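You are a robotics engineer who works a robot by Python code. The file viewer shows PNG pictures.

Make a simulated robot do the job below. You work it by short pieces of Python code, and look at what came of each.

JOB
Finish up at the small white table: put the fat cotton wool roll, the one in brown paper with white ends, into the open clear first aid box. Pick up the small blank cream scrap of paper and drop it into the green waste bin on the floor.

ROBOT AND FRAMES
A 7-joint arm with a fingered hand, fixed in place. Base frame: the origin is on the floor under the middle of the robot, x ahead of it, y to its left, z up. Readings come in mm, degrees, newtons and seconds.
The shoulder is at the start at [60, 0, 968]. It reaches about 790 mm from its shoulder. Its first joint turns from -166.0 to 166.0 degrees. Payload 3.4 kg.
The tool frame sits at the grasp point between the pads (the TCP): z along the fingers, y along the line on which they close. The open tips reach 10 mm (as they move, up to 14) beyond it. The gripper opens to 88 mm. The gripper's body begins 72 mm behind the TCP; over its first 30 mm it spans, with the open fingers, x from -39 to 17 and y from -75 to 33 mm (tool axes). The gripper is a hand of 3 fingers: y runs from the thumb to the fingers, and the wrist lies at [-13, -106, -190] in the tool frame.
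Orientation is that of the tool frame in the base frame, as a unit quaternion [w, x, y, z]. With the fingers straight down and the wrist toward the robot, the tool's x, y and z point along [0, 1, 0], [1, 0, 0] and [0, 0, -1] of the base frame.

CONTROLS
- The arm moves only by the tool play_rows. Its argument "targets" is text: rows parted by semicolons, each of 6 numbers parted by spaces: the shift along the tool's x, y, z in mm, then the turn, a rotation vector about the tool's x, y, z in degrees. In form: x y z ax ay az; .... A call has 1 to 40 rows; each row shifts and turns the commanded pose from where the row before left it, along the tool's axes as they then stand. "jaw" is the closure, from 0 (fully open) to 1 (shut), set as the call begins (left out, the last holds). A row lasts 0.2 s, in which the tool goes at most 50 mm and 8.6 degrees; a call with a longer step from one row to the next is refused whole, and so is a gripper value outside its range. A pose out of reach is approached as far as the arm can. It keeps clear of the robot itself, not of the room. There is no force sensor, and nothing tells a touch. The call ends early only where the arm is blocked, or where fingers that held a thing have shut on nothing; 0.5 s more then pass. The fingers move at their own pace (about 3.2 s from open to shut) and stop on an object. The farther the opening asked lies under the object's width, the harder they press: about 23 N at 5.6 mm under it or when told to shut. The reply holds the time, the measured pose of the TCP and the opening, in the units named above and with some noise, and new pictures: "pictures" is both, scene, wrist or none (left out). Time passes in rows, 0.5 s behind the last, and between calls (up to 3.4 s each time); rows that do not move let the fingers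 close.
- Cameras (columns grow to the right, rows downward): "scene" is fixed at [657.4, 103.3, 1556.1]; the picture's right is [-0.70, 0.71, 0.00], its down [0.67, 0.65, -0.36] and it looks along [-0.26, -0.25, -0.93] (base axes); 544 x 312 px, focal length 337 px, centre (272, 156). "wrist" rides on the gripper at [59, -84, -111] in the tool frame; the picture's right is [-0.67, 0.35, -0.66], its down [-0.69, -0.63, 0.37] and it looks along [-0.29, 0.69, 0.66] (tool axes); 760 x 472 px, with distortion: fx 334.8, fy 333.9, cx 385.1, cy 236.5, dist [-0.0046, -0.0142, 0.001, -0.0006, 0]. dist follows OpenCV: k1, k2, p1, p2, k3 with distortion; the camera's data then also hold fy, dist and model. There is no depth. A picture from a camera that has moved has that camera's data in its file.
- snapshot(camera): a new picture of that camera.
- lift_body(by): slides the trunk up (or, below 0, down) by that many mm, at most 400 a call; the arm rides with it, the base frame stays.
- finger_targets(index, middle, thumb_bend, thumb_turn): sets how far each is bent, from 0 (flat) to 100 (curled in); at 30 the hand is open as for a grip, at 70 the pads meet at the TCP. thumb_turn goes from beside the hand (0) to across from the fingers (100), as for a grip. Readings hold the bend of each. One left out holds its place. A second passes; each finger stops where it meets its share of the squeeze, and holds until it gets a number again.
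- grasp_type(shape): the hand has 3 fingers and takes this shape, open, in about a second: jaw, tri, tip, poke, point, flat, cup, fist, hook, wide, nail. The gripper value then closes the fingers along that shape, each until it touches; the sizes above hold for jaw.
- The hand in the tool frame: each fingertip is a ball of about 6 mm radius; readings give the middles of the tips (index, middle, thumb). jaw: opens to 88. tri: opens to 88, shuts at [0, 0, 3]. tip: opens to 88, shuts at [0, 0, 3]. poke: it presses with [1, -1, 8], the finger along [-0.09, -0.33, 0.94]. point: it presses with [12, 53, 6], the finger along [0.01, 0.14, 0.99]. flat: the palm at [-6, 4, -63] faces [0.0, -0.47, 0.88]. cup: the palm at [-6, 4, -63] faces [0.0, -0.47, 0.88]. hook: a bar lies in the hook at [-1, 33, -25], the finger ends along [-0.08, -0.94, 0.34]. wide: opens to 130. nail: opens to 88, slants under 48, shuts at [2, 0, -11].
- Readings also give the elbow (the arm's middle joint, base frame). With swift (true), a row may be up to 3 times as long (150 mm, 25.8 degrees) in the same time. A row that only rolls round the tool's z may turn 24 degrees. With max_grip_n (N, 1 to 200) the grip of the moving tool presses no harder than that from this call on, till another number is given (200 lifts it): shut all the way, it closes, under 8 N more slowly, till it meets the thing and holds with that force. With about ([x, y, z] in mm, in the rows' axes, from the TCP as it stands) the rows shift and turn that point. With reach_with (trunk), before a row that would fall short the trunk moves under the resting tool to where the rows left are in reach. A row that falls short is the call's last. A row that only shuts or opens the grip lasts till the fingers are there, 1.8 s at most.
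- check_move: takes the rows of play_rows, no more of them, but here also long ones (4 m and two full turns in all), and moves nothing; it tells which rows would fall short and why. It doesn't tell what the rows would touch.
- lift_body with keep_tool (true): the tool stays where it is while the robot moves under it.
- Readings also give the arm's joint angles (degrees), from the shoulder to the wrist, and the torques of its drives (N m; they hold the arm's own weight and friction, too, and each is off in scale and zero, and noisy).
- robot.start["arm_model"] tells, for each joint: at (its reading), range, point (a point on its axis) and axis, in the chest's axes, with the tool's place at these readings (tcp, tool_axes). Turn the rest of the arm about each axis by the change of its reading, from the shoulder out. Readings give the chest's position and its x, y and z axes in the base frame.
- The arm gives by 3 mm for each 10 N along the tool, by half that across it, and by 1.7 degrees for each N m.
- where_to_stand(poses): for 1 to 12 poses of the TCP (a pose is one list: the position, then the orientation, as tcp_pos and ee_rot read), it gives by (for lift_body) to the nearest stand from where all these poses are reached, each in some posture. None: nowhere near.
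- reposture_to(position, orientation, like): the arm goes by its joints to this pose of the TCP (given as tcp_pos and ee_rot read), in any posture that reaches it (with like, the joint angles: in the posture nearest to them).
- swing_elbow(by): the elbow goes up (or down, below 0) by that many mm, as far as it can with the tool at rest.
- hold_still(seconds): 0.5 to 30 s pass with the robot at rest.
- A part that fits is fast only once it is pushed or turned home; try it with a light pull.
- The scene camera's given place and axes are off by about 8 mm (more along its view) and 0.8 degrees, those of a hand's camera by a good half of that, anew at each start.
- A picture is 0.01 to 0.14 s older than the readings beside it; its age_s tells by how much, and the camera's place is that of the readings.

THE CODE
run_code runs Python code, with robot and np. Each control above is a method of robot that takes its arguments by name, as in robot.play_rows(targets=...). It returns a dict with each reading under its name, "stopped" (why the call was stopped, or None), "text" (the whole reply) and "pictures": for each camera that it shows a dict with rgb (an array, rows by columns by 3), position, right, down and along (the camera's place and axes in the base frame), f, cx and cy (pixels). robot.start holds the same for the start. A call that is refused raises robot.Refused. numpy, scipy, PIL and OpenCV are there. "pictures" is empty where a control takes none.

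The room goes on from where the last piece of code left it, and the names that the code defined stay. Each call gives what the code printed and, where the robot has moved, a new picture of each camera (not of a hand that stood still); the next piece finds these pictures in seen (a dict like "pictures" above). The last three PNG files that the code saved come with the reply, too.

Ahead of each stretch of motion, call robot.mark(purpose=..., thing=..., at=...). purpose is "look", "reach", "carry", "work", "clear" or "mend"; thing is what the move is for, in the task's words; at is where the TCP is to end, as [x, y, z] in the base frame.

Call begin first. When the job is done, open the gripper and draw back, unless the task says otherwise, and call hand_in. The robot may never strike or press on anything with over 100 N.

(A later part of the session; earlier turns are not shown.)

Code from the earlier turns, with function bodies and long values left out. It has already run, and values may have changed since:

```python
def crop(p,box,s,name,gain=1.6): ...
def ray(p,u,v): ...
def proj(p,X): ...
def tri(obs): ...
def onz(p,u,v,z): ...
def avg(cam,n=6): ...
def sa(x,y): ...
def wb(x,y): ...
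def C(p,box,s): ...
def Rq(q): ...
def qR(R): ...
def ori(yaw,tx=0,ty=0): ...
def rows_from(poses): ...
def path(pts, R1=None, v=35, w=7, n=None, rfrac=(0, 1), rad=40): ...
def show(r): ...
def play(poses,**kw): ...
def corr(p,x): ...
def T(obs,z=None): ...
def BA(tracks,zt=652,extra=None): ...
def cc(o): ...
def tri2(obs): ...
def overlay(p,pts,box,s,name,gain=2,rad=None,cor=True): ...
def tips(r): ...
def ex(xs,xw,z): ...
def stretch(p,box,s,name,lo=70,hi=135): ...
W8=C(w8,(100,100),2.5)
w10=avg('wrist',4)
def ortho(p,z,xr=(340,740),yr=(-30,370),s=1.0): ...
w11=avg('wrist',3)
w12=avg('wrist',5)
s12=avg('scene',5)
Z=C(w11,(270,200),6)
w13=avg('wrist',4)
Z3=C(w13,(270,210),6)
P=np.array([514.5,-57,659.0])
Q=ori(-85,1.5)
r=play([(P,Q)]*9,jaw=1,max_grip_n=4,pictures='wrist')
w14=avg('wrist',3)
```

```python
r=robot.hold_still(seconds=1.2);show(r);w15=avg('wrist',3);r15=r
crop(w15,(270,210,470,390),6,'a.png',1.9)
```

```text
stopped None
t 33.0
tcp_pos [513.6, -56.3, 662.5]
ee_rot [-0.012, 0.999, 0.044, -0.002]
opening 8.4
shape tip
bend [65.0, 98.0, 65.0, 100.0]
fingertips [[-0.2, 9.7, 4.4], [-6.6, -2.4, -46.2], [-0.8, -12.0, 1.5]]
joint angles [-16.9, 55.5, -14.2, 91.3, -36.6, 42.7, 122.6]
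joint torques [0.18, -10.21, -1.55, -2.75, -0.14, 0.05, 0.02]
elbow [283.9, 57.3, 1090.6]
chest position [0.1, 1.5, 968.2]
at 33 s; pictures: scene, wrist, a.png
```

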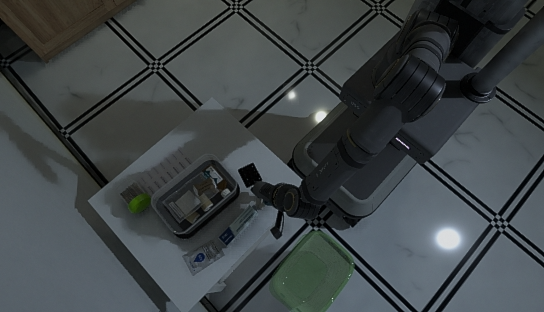

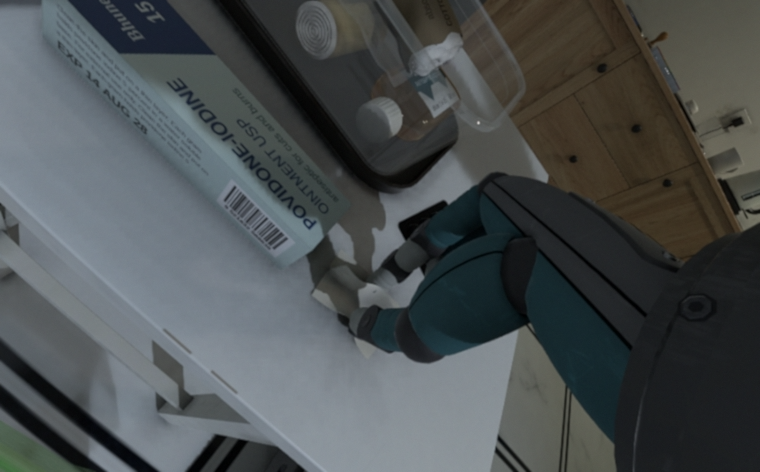

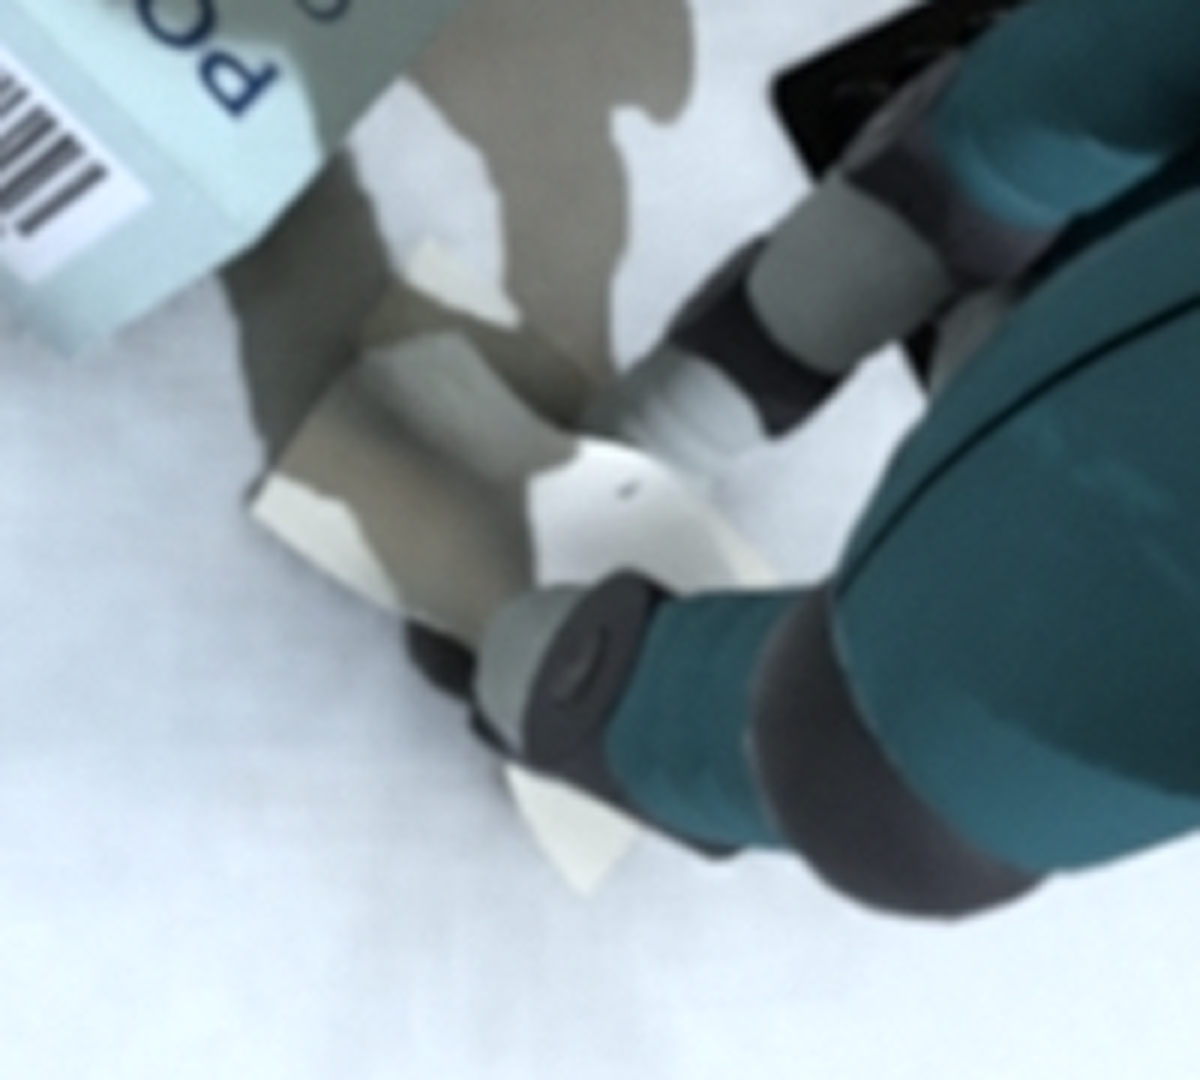

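```python
P=np.array([514.5,-57,660.7])
r=play([(P,Q)]*5,jaw=1,max_grip_n=7,pictures='wrist');w16=avg('wrist',3);r16=r
crop(w16,(270,210,470,390),6,'a.png',1.9)
```

```text
stopped None
t 34.1
tcp_pos [513.7, -56.5, 662.7]
ee_rot [-0.012, 0.999, 0.044, -0.002]
opening 7.7
shape tip
bend [66.0, 100.0, 66.0, 100.0]
fingertips [[1.5, 10.2, 3.4], [-7.2, -1.2, -49.3], [-0.8, -11.5, 2.5]]
joint angles [-16.8, 55.5, -14.1, 91.3, -36.5, 42.8, 122.4]
joint torques [-0.02, -11.66, -1.81, -4.03, -0.44, -0.18, 0.12]
elbow [287.2, 58.9, 1090.5]
chest position [0.1, 1.5, 968.2]
at 34 s; pictures: scene, wrist, a.png
```

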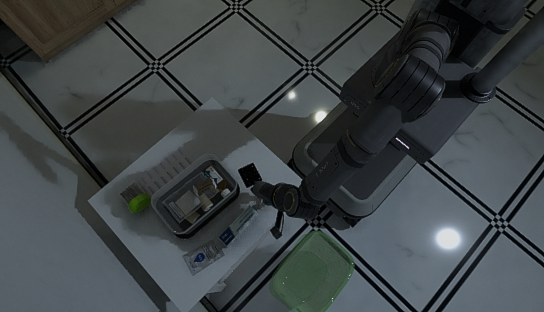

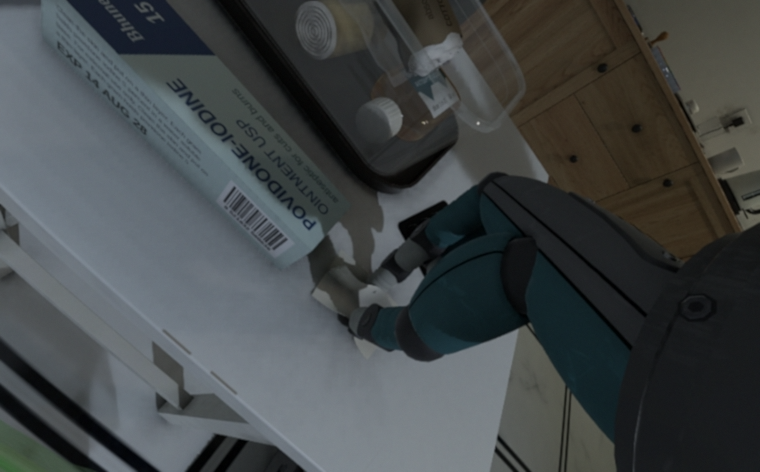

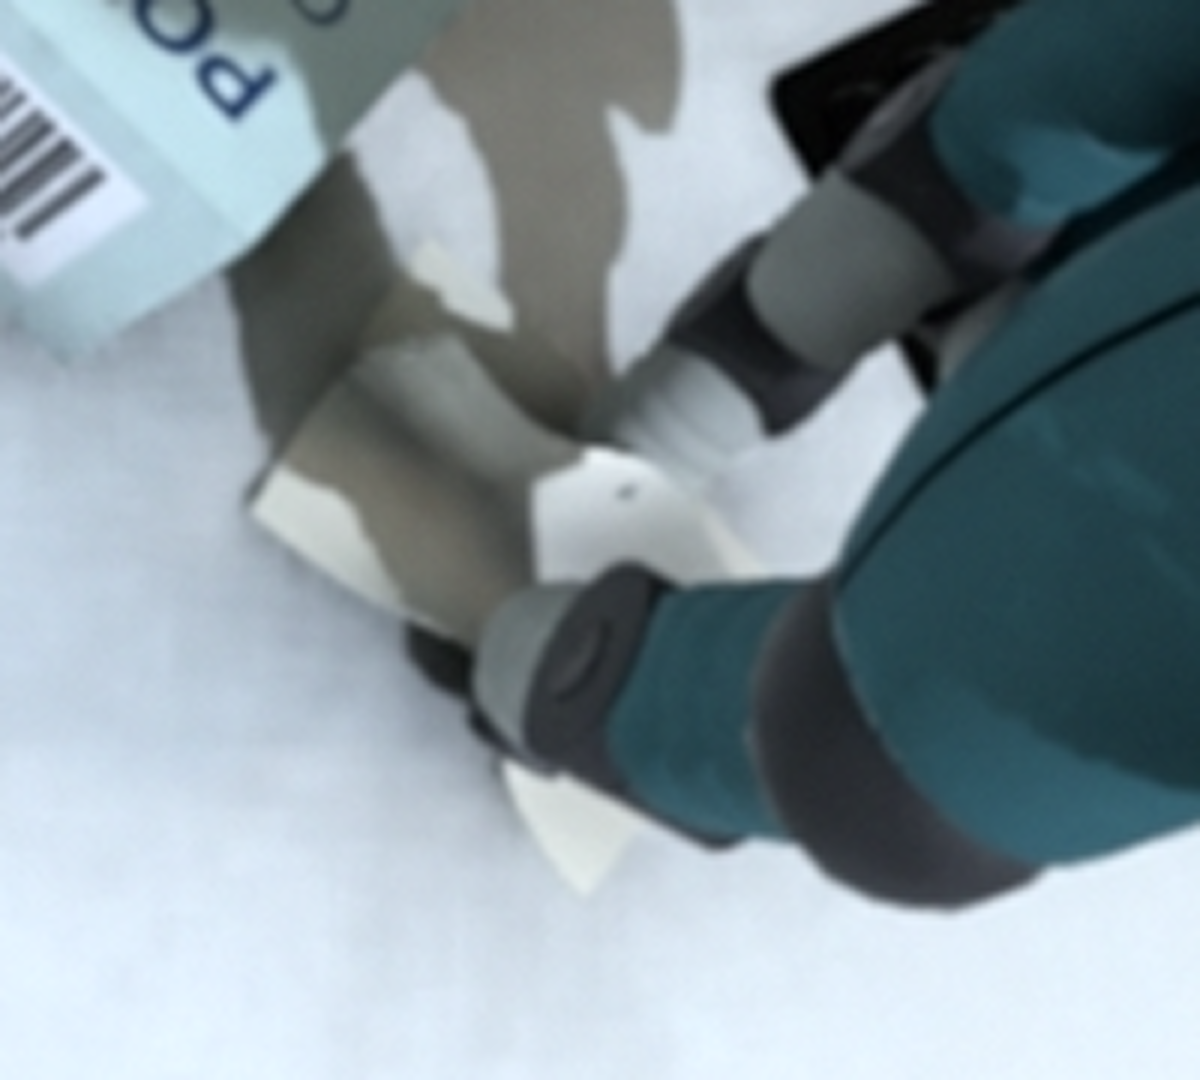

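```python
robot.mark(purpose='carry',thing='blank cream scrap of paper',at=[518,195,280])
r=play(path([[514.5,-56,700]],v=8),pictures='wrist');w17=avg('wrist',3);r17=r
crop(w17,(270,210,470,390),6,'a.png',1.9)
```

```text
t: 35.7
tcp_pos: [514.5, -55.7, 699.6]
ee_rot: [-0.012, 0.999, 0.044, -0.002]
opening: 0.1
shape: tip
bend: [70.0, 93.0, 71.0, 100.0]
fingertips: [[1.6, 4.3, 2.8], [-6.7, -3.5, -39.7], [0.3, -5.1, 2.0]]
joint angles: [-17.2, 49.3, -14.3, 93.7, -35.9, 45.8, 119.7]
joint torques: [0.08, -11.48, -1.45, -3.91, -0.2, 0.24, -0.01]
elbow: [270.2, 56.7, 1110.5]
joints allow a turn about the tool's z of: [100.0, -360.0]
trunk travel left (down, up): [-441.0, 149.0]
chest position: [0.4, 1.5, 968.2]
chest axes: [[1.0, 0.0, 0.0001], [0.0, 1.0, -0.0007], [-0.0001, 0.0007, 1.0]]
stopped in row 7: the held thing left the tool; the commanded pose is now the measured one
stopped stopped in row 7: the held thing left the tool; the commanded pose is now the measured one
t 35.7
tcp_pos [514.5, -55.7, 699.6]
ee_rot [-0.012, 0.999, 0.044, -0.002]
opening 0.1
shape tip
bend [70.0, 93.0, 71.0, 100.0]
fingertips [[1.6, 4.3, 2.8], [-6.7, -3.5, -39.7], [0.3, -5.1, 2.0]]
joint angles [-17.2, 49.3, -14.3, 93.7, -35.9, 45.8, 119.7]
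joint torques [0.08, -11.48, -1.45, -3.91, -0.2, 0.24, -0.01]
elbow [270.2, 56.7, 1110.5]
chest position [0.4, 1.5, 968.2]
at 36 s; pictures: scene, wrist, a.png
```

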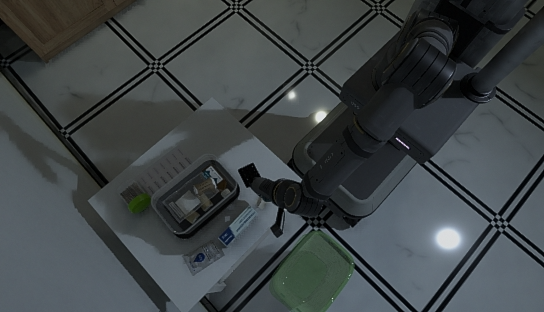

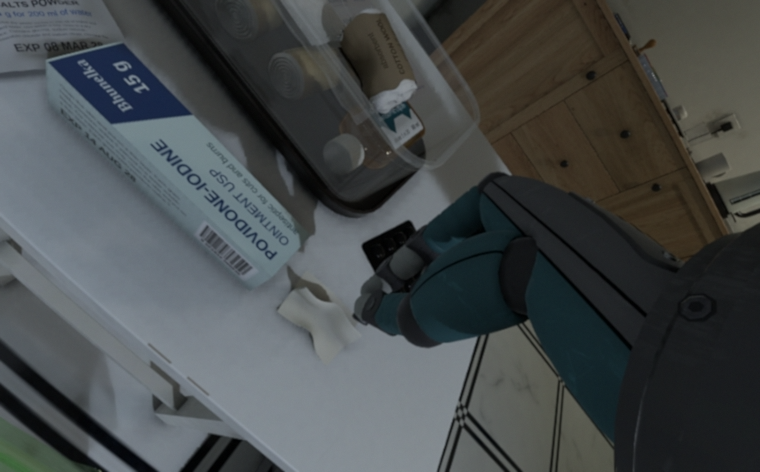

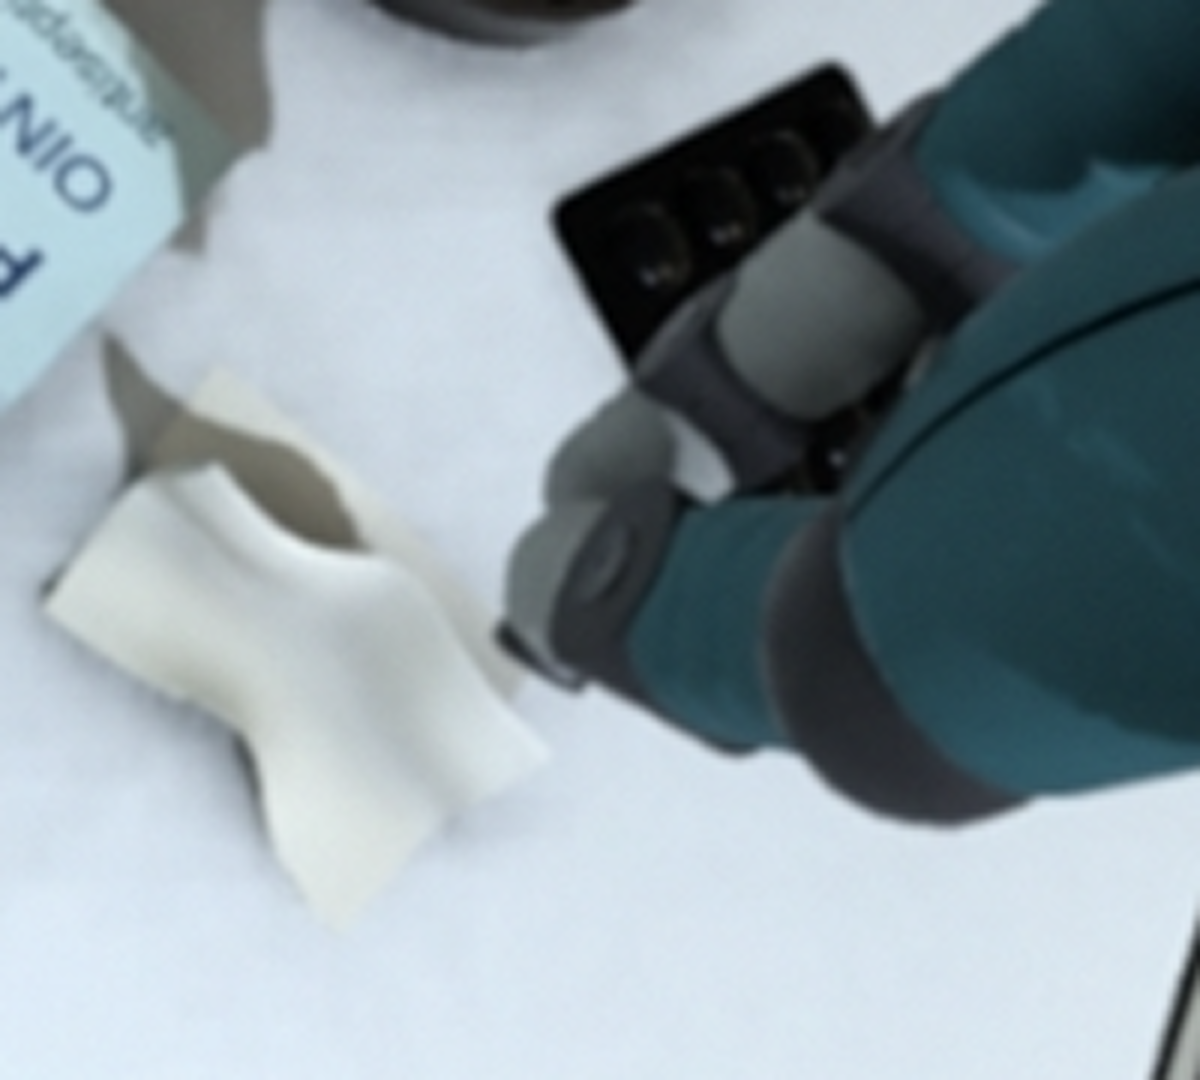

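```python
w17=avg('wrist',10);s17=avg('scene',10)
Z7=C(w17,(270,210),6)
Z2=C(w12,(240,230),6)
print('apex far',tri2([Z2(345,367),Z3(473,332),Z7(218,463)]))
print('crease far',tri2([Z2(275,378),Z3(358,360),Z7(135,480)]))
print('near corner far',tri2([Z2(168,500),Z3(258,510),Z7(45,608)]))
print('far corner far',tri2([Z2(343,275),Z3(428,232),Z7(218,362)]))
print('far corner near',tri2([Z2(652,560),Z3(790,575)]))
print('peak',tri2([Z2(517,462),Z3(655,445),Z7(390,562)]))
for n,q in [('apex near',(552,755)),('crease near',(450,815)),('near corner near',(338,935)),('kink',(250,735)),('shadow',(104,332))]:
    print(n,[onz(*cc(Z7(*q)),z) for z in (650,656,662,668)])
O=C(w12,(100,100),2.5)
print('oint',tri2([O(507,353),W8(549,325),Z3(432,55)]),tri2([O(403,447),W8(442,426),Z3(250,240)]),tri2([O(362,480),W8(388,467),Z3(78,352)]))
stretch(w17,(265,250,385,380),9,'a.png',30,135)
crop(s17,(235,175,295,225),14,'b.png',1.7)
```

```text
apex far (array([534. , -51. , 669.7]), [0.8, 1.1, 0.3])
crease far (array([535.3, -53.4, 653.5]), [1.0, 1.1, 0.4])
near corner far (array([534.1, -37.8, 655.1]), [1.0, 1.3, 0.4])
far corner far (array([537.6, -66.7, 653.7]), [1.0, 1.0, 0.6])
far corner near (array([494.7, -69. , 656.5]), [1.2, 1.2])
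peak (array([515.7, -59.1, 666.2]), [1.0, 0.6, 0.6])
apex near [array([484.5, -66.3, 650. ]), array([487.4, -62.7, 656. ]), array([490.3, -59.2, 662. ]), array([493.2, -55.6, 668. ])]
crease near [array([490.4, -53.8, 650. ]), array([493.1, -50.7, 656. ]), array([495.7, -47.6, 662. ]), array([498.4, -44.5, 668. ])]
near corner near [array([493.3, -37.9, 650. ]), array([495.8, -35.4, 656. ]), array([498.4, -32.8, 662. ]), array([501. , -30.3, 668. ])]
kink [array([511.3, -45.4, 650. ]), array([513.3, -42.6, 656. ]), array([515.2, -39.8, 662. ]), array([517.1, -37. , 668. ])]
shadow [array([546.5, -63.1, 650. ]), array([547.1, -59.7, 656. ]), array([547.8, -56.3, 662. ]), array([548.5, -52.8, 668. ])]
oint (array([549.5, -86.7, 651.5]), [2.2, 4.1, 5.5]) (array([551.4, -36.8, 679. ]), [1.1, 0.8, 1.6]) (array([550.5, -38.3, 651.6]), [0.8, 0.7, 1.1])
at 36 s; pictures: a.png, b.png
```

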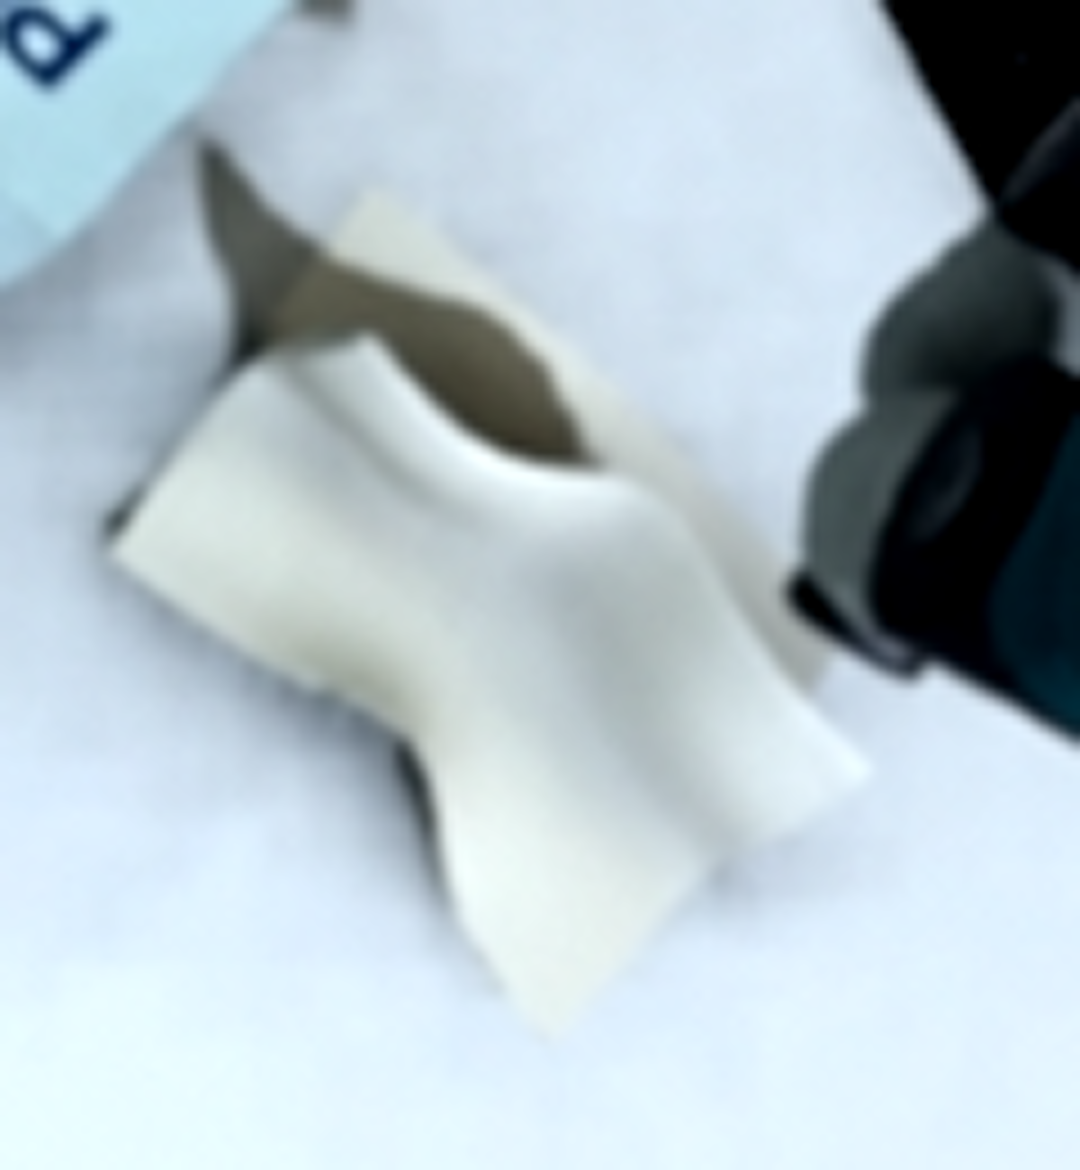

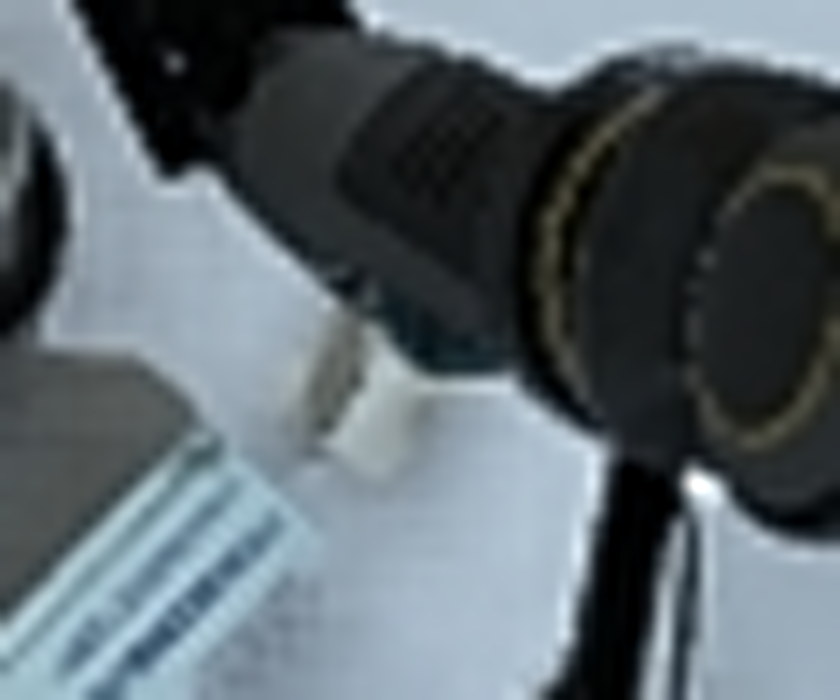

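```python
robot.mark(purpose='mend',thing='blank cream scrap of paper',at=[529,-53.5,663])
r=play(path([[529,-53.5,686],[529,-53.5,662.8]],ori(-84,0),n=7,rad=12),jaw=0.8,max_grip_n=5,pictures='wrist');w18=avg('wrist',4);r18=r
crop(w18,(300,230,460,390),7,'a.png',1.9)
```

```text
stopped None
t 37.6
tcp_pos [528.4, -52.5, 661.9]
ee_rot [-0.001, 0.999, 0.053, 0.0]
opening 16.1
shape tip
bend [62.0, 93.0, 62.0, 100.0]
fingertips [[-0.2, 13.8, 4.0], [-7.1, -3.5, -38.6], [0.4, -15.2, 1.4]]
joint angles [-17.7, 57.9, -14.7, 87.1, -36.2, 44.5, 121.5]
joint torques [-0.31, -11.51, -2.08, -3.05, -0.27, 0.11, 0.09]
elbow [287.6, 63.5, 1077.0]
chest position [0.4, 1.5, 968.2]
at 38 s; pictures: scene, wrist, a.png
```

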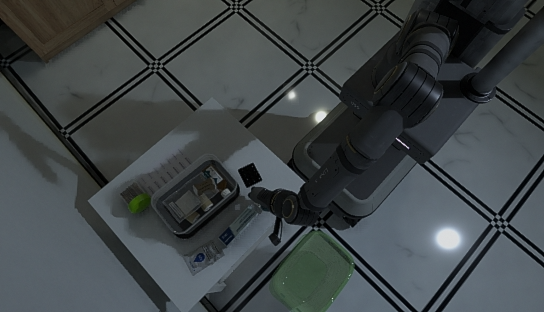

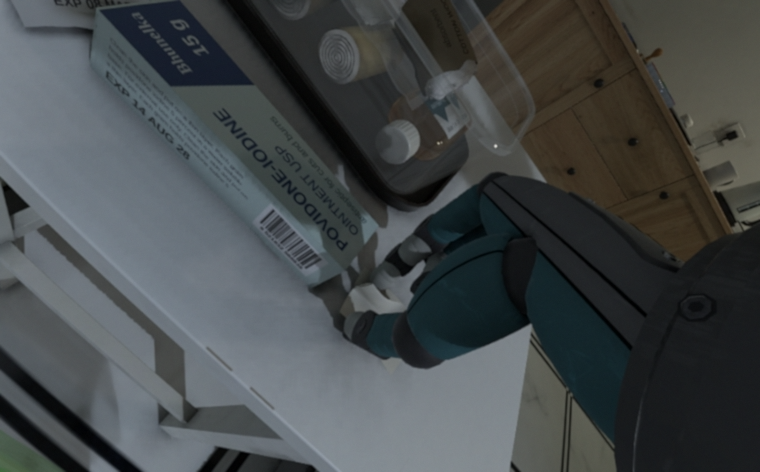

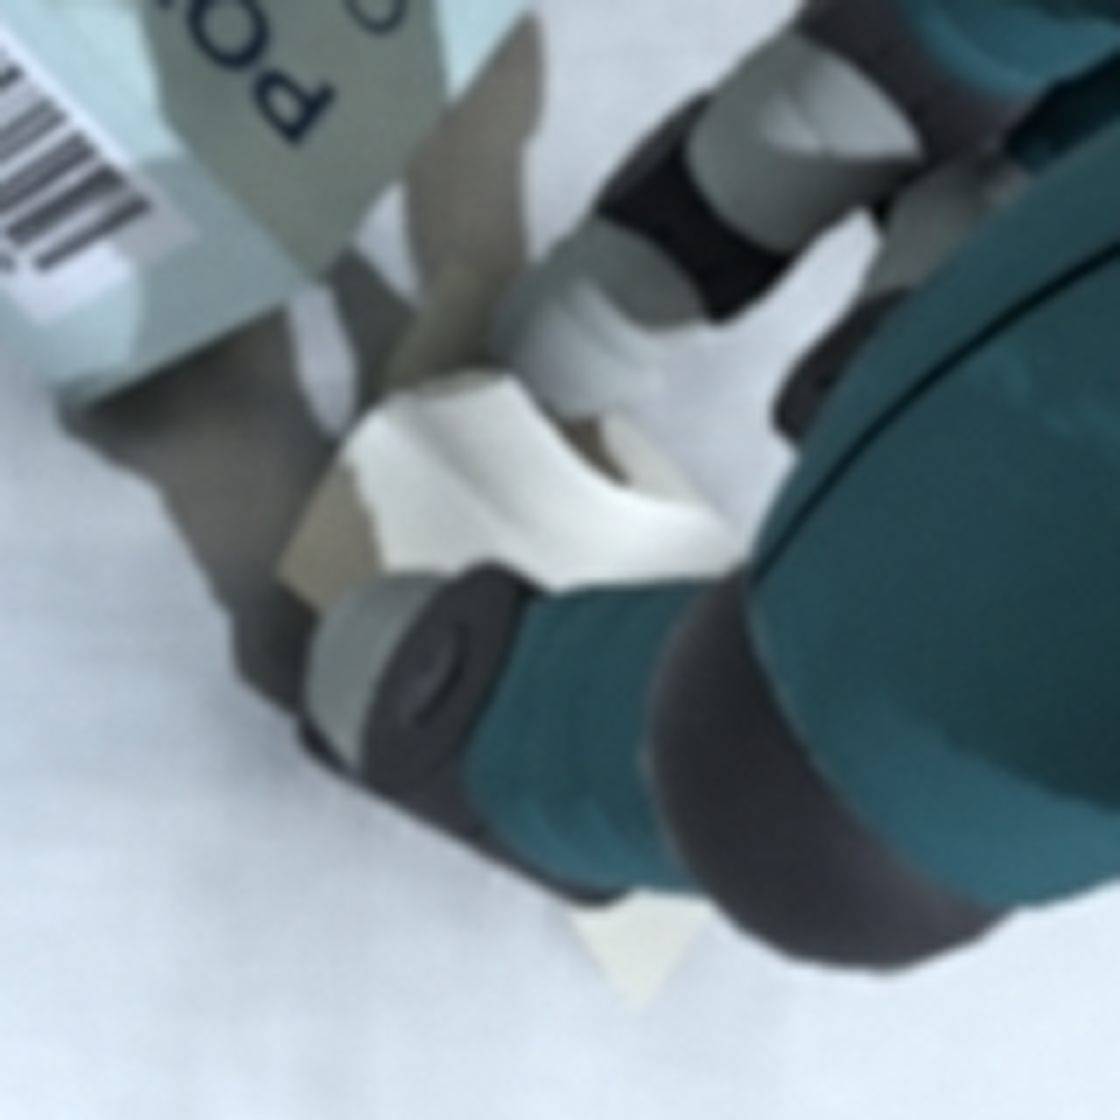

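```python
P=np.array([529.5,-53.5,664.6]);Q=ori(-84,0)
r=play([(P,Q)]*7,jaw=1,max_grip_n=5,pictures='wrist');w19=avg('wrist',3);r19=r
crop(w19,(300,230,460,390),7,'a.png',1.9)
```

```text
stopped None
t 39.8
tcp_pos [529.3, -54.2, 665.8]
ee_rot [0.001, 0.999, 0.052, 0.0]
opening 0.0
shape tip
bend [65.0, 97.0, 70.0, 100.0]
fingertips [[1.3, 5.0, 3.1], [-7.0, -3.0, -44.6], [0.6, -4.9, 3.0]]
joint angles [-17.7, 57.5, -14.8, 87.1, -36.1, 44.8, 121.3]
joint torques [-1.5, -10.98, -0.48, -3.38, 0.1, -0.14, 0.05]
elbow [289.3, 64.0, 1077.5]
chest position [0.3, 1.2, 968.2]
at 40 s; pictures: scene, wrist, a.png
```

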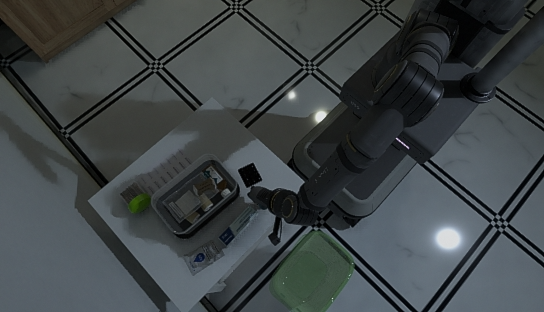

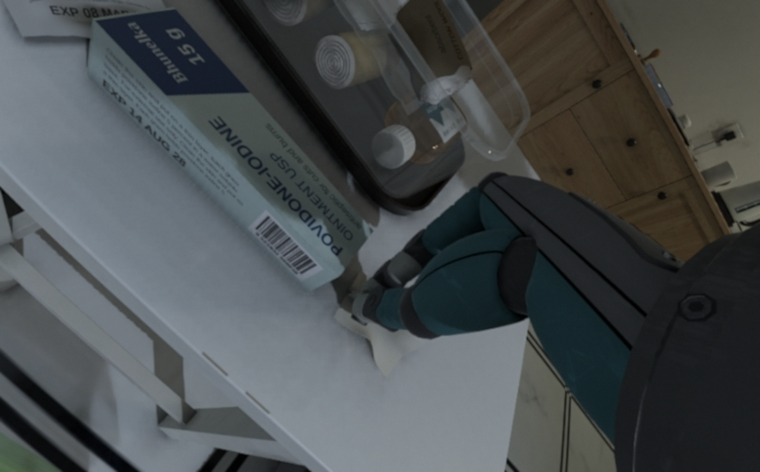

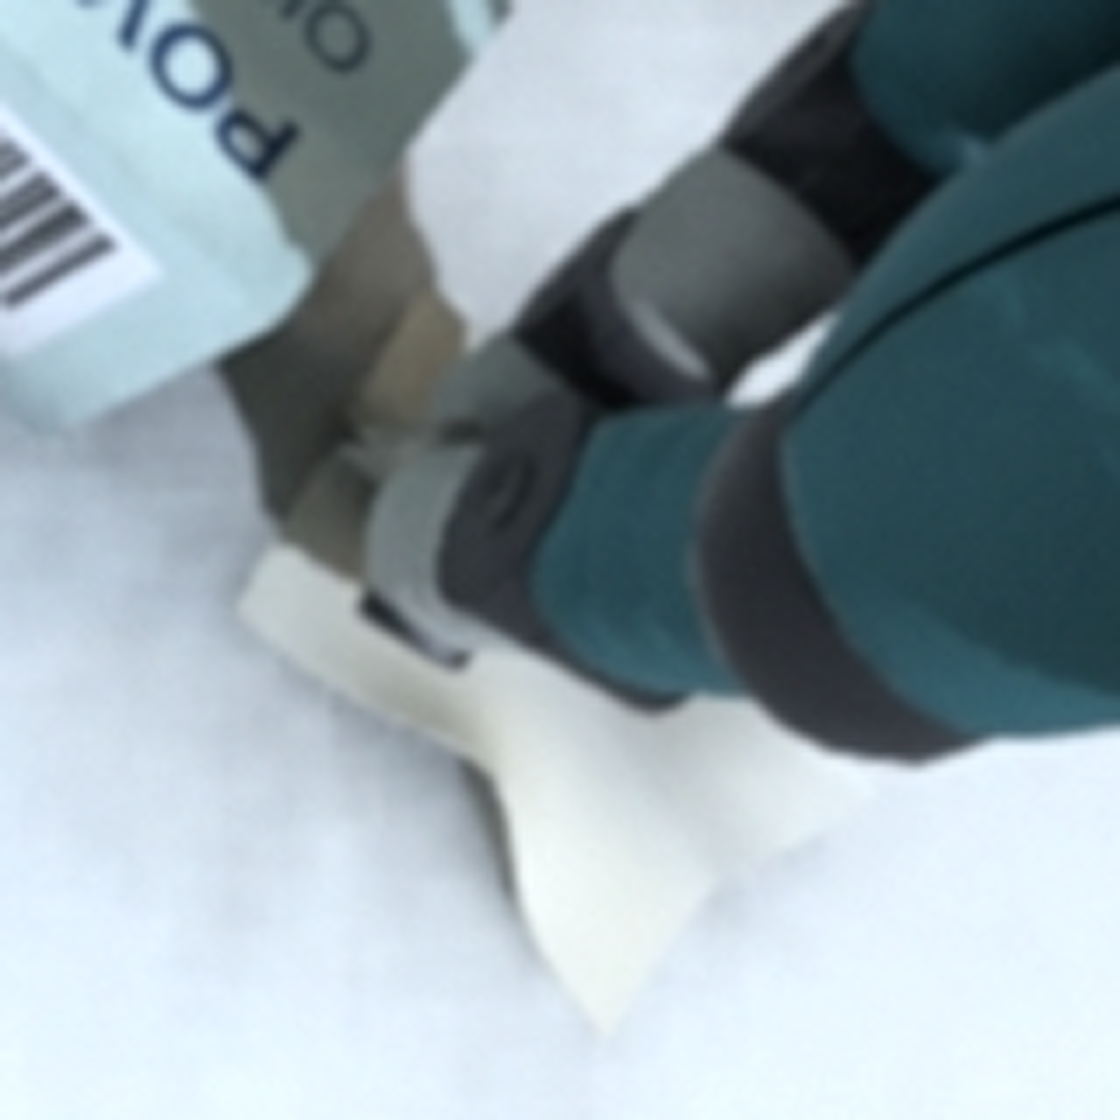

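```python
robot.mark(purpose='carry',thing='blank cream scrap of paper',at=[518,195,280])
r=play(path([[528,-53,690]],v=6),pictures='wrist');w20=avg('wrist',3);r20=r
crop(w20,(270,210,470,410),6,'a.png',1.9)
```

```text
stopped None
t 41.7
tcp_pos [528.3, -52.7, 691.1]
ee_rot [0.0, 0.999, 0.052, 0.0]
opening 0.0
shape tip
bend [70.0, 94.0, 70.0, 100.0]
fingertips [[2.1, 2.1, 1.8], [-6.7, -3.2, -40.9], [-2.2, -7.5, 3.0]]
joint angles [-18.1, 53.1, -15.0, 89.4, -35.8, 46.4, 119.6]
joint torques [-0.05, -11.82, -1.87, -3.47, -0.25, 0.21, 0.04]
elbow [281.1, 61.9, 1097.9]
chest position [0.4, 1.5, 968.2]
at 42 s; pictures: scene, wrist, a.png
```

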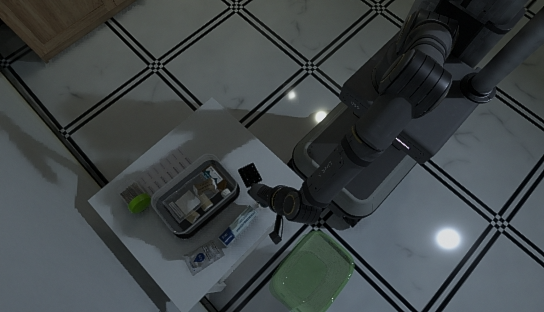

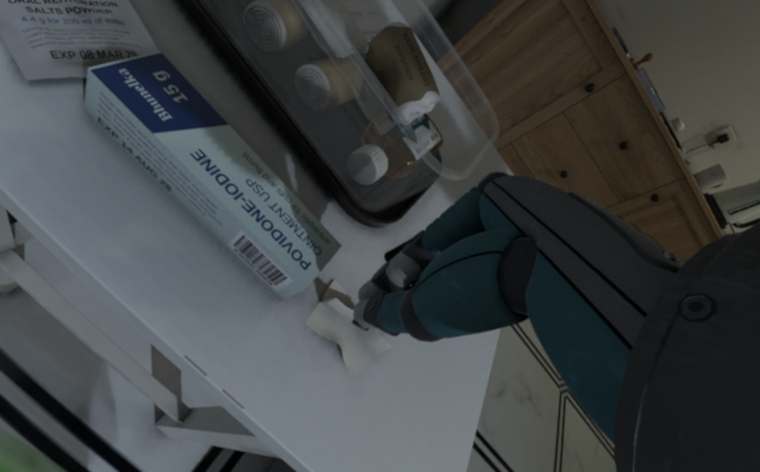

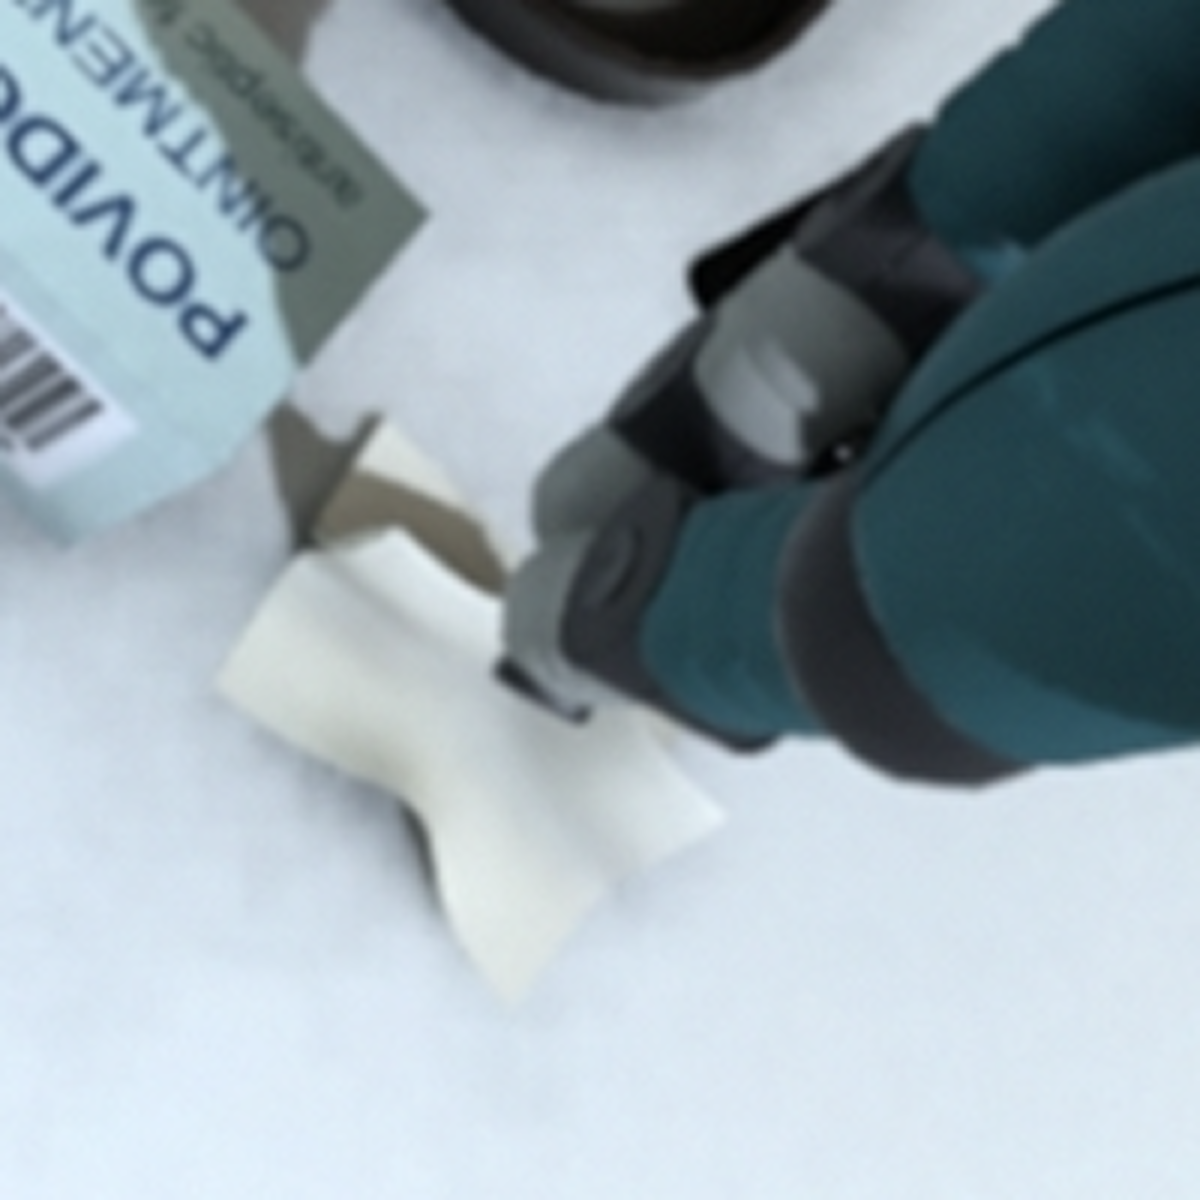

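```python
w20=avg('wrist',8)
Z0=C(w20,(270,210),6)
for n,q,z in [('apex far',(400,528),669.5),('apex near',(725,818),668),('ncn',(515,1005),650),('ncf',(215,685),655),('crease far',(308,553),653.5),('fcf',(385,420),654),('kink',(418,805),656)]:
    print(n,onz(*cc(Z0(*q)),z))
print(tri2([Z0(400,528),C(w18,(300,230),7)(512,378)]))
stretch(w20,(290,260,410,390),9,'a.png',30,135)
stretch(w19,(320,255,440,385),9,'b.png',10,125)
stretch(w10,(300,245,420,375),9,'c.png',10,125)
```

```text
apex far [535.7 -52.8 669.5]
apex near [494.5 -58.1 668. ]
ncn [493.8 -40.6 650. ]
ncf [535.5 -38.9 655. ]
crease far [536.1 -54.6 653.5]
fcf [538.6 -69.9 654. ]
kink [514.9 -44.1 656. ]
(array([536.4, -50.3, 673. ]), [0.3, 0.3])
at 45 s; pictures: a.png, b.png, c.png
```

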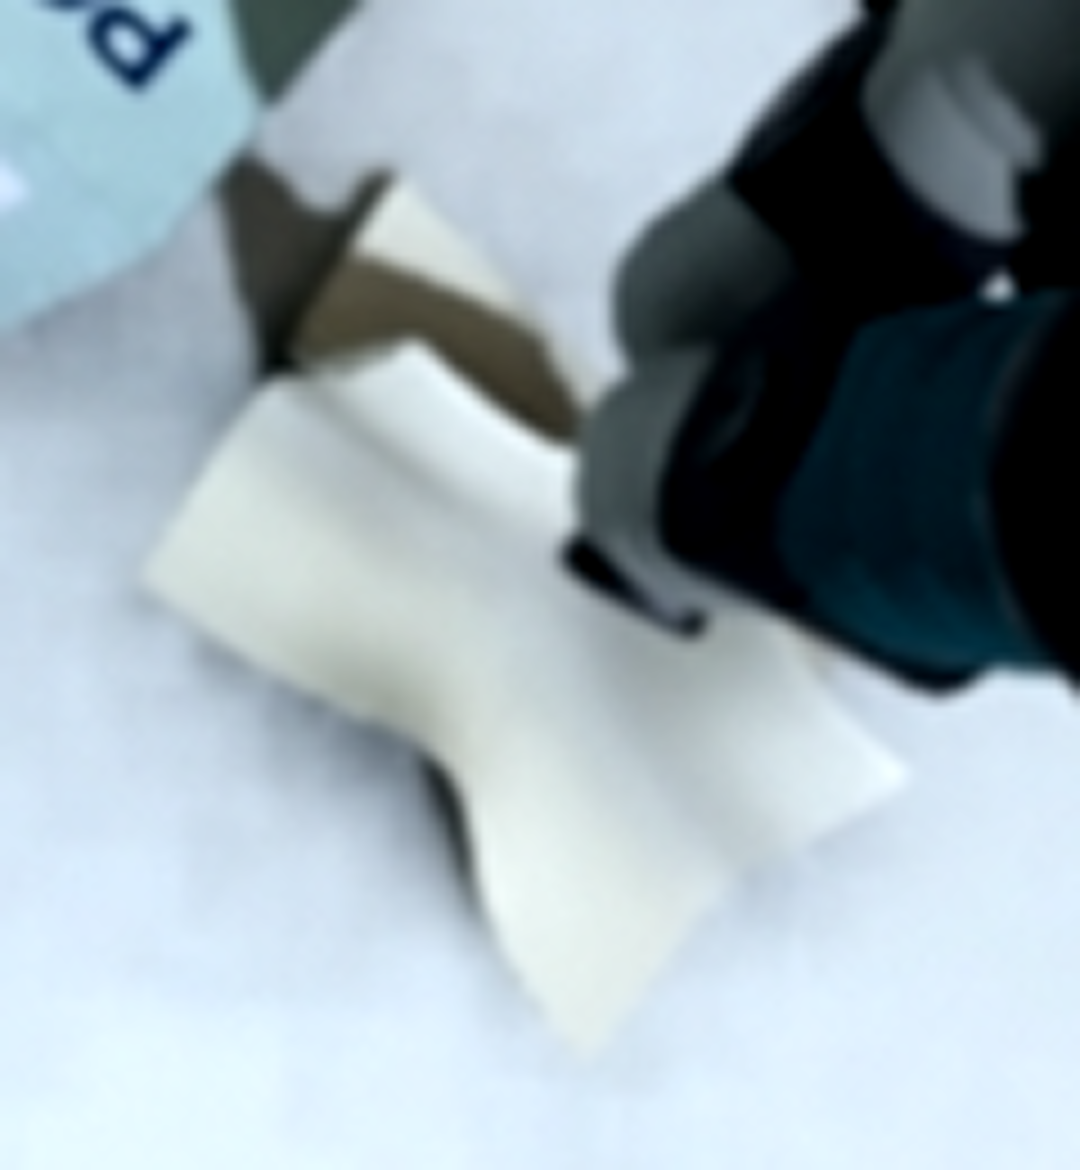

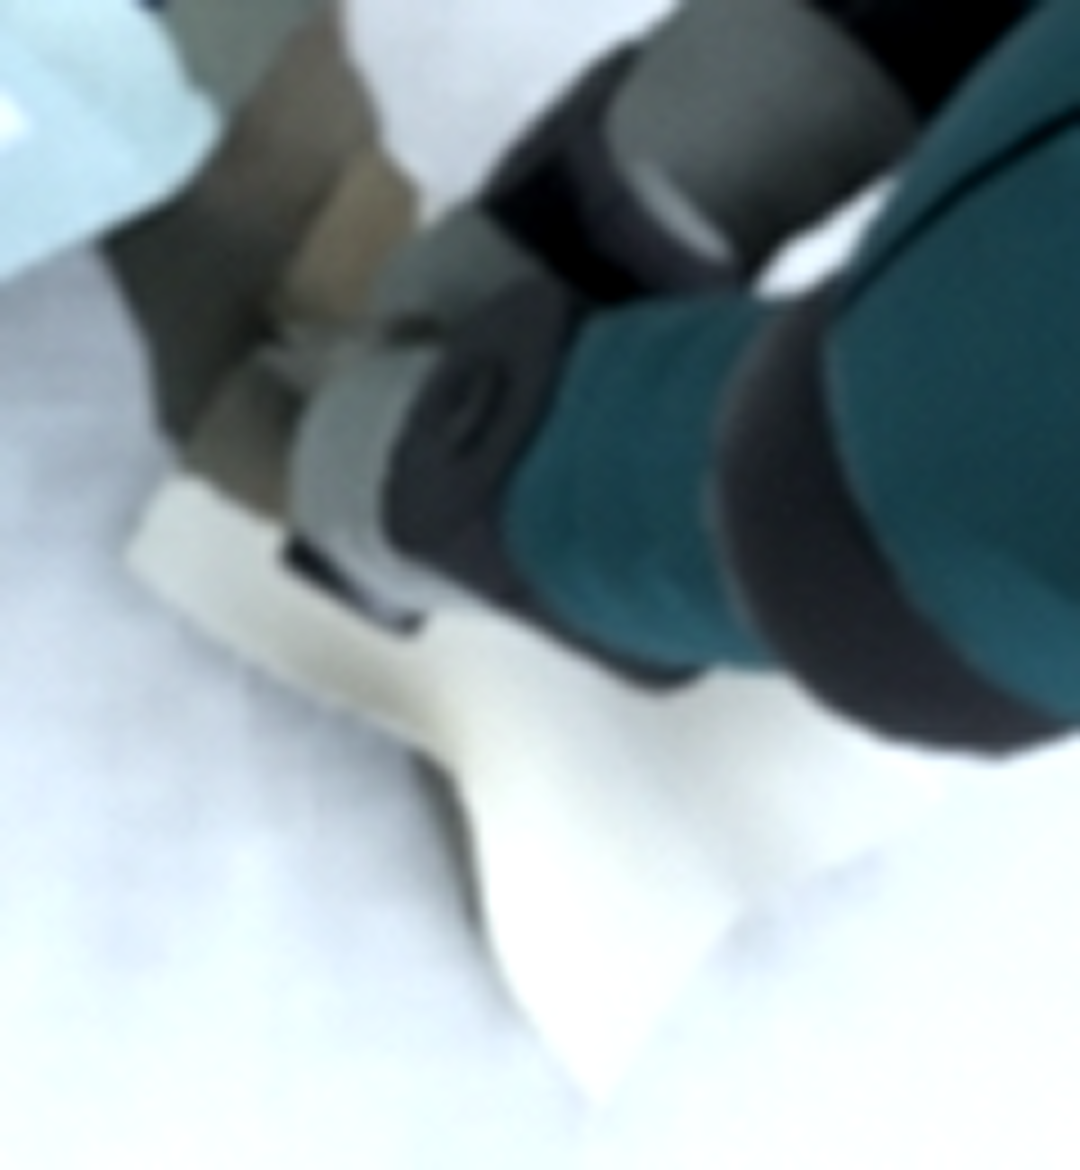

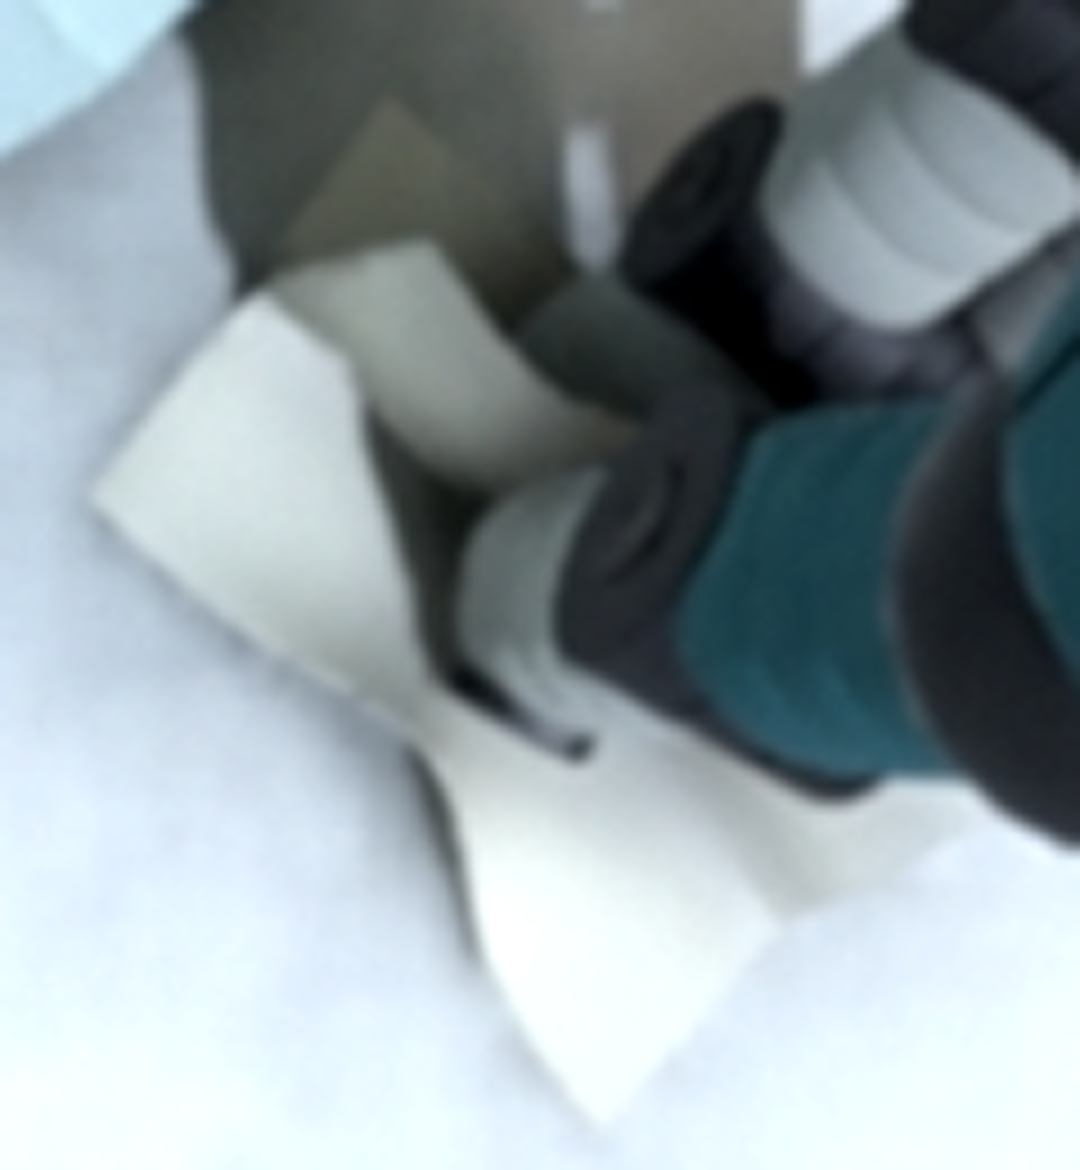

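```python
robot.mark(purpose='mend',thing='blank cream scrap of paper',at=[516,-59,669])
r=play(path([[517,-58.5,686],[516,-59,669]],ori(-84,0),n=6,rad=10),jaw=0.76,pictures='wrist');w21=avg('wrist',6);r21=r
stretch(w21,(305,245,425,375),9,'a.png',20,135)
overlay(w21,tips(r21)+[np.mean([tips(r21)[0],tips(r21)[2]],0)],(305,245,425,375),9,'b.png',1.8,1)
```

```text
stopped None
t 46.6
tcp_pos [515.6, -57.8, 670.7]
ee_rot [0.001, 0.999, 0.052, 0.0]
opening 24.4
shape tip
bend [59.0, 93.0, 59.0, 100.0]
fingertips [[0.1, 16.8, 3.6], [-7.2, -3.3, -40.9], [0.8, -18.0, 2.0]]
joint angles [-18.7, 54.9, -16.1, 92.0, -36.7, 42.6, 122.2]
joint torques [0.04, -11.27, -2.04, -3.38, -0.25, 0.13, 0.06]
elbow [282.2, 68.6, 1093.4]
chest position [0.4, 1.5, 968.2]
at 47 s; pictures: scene, wrist, a.png, b.png
```

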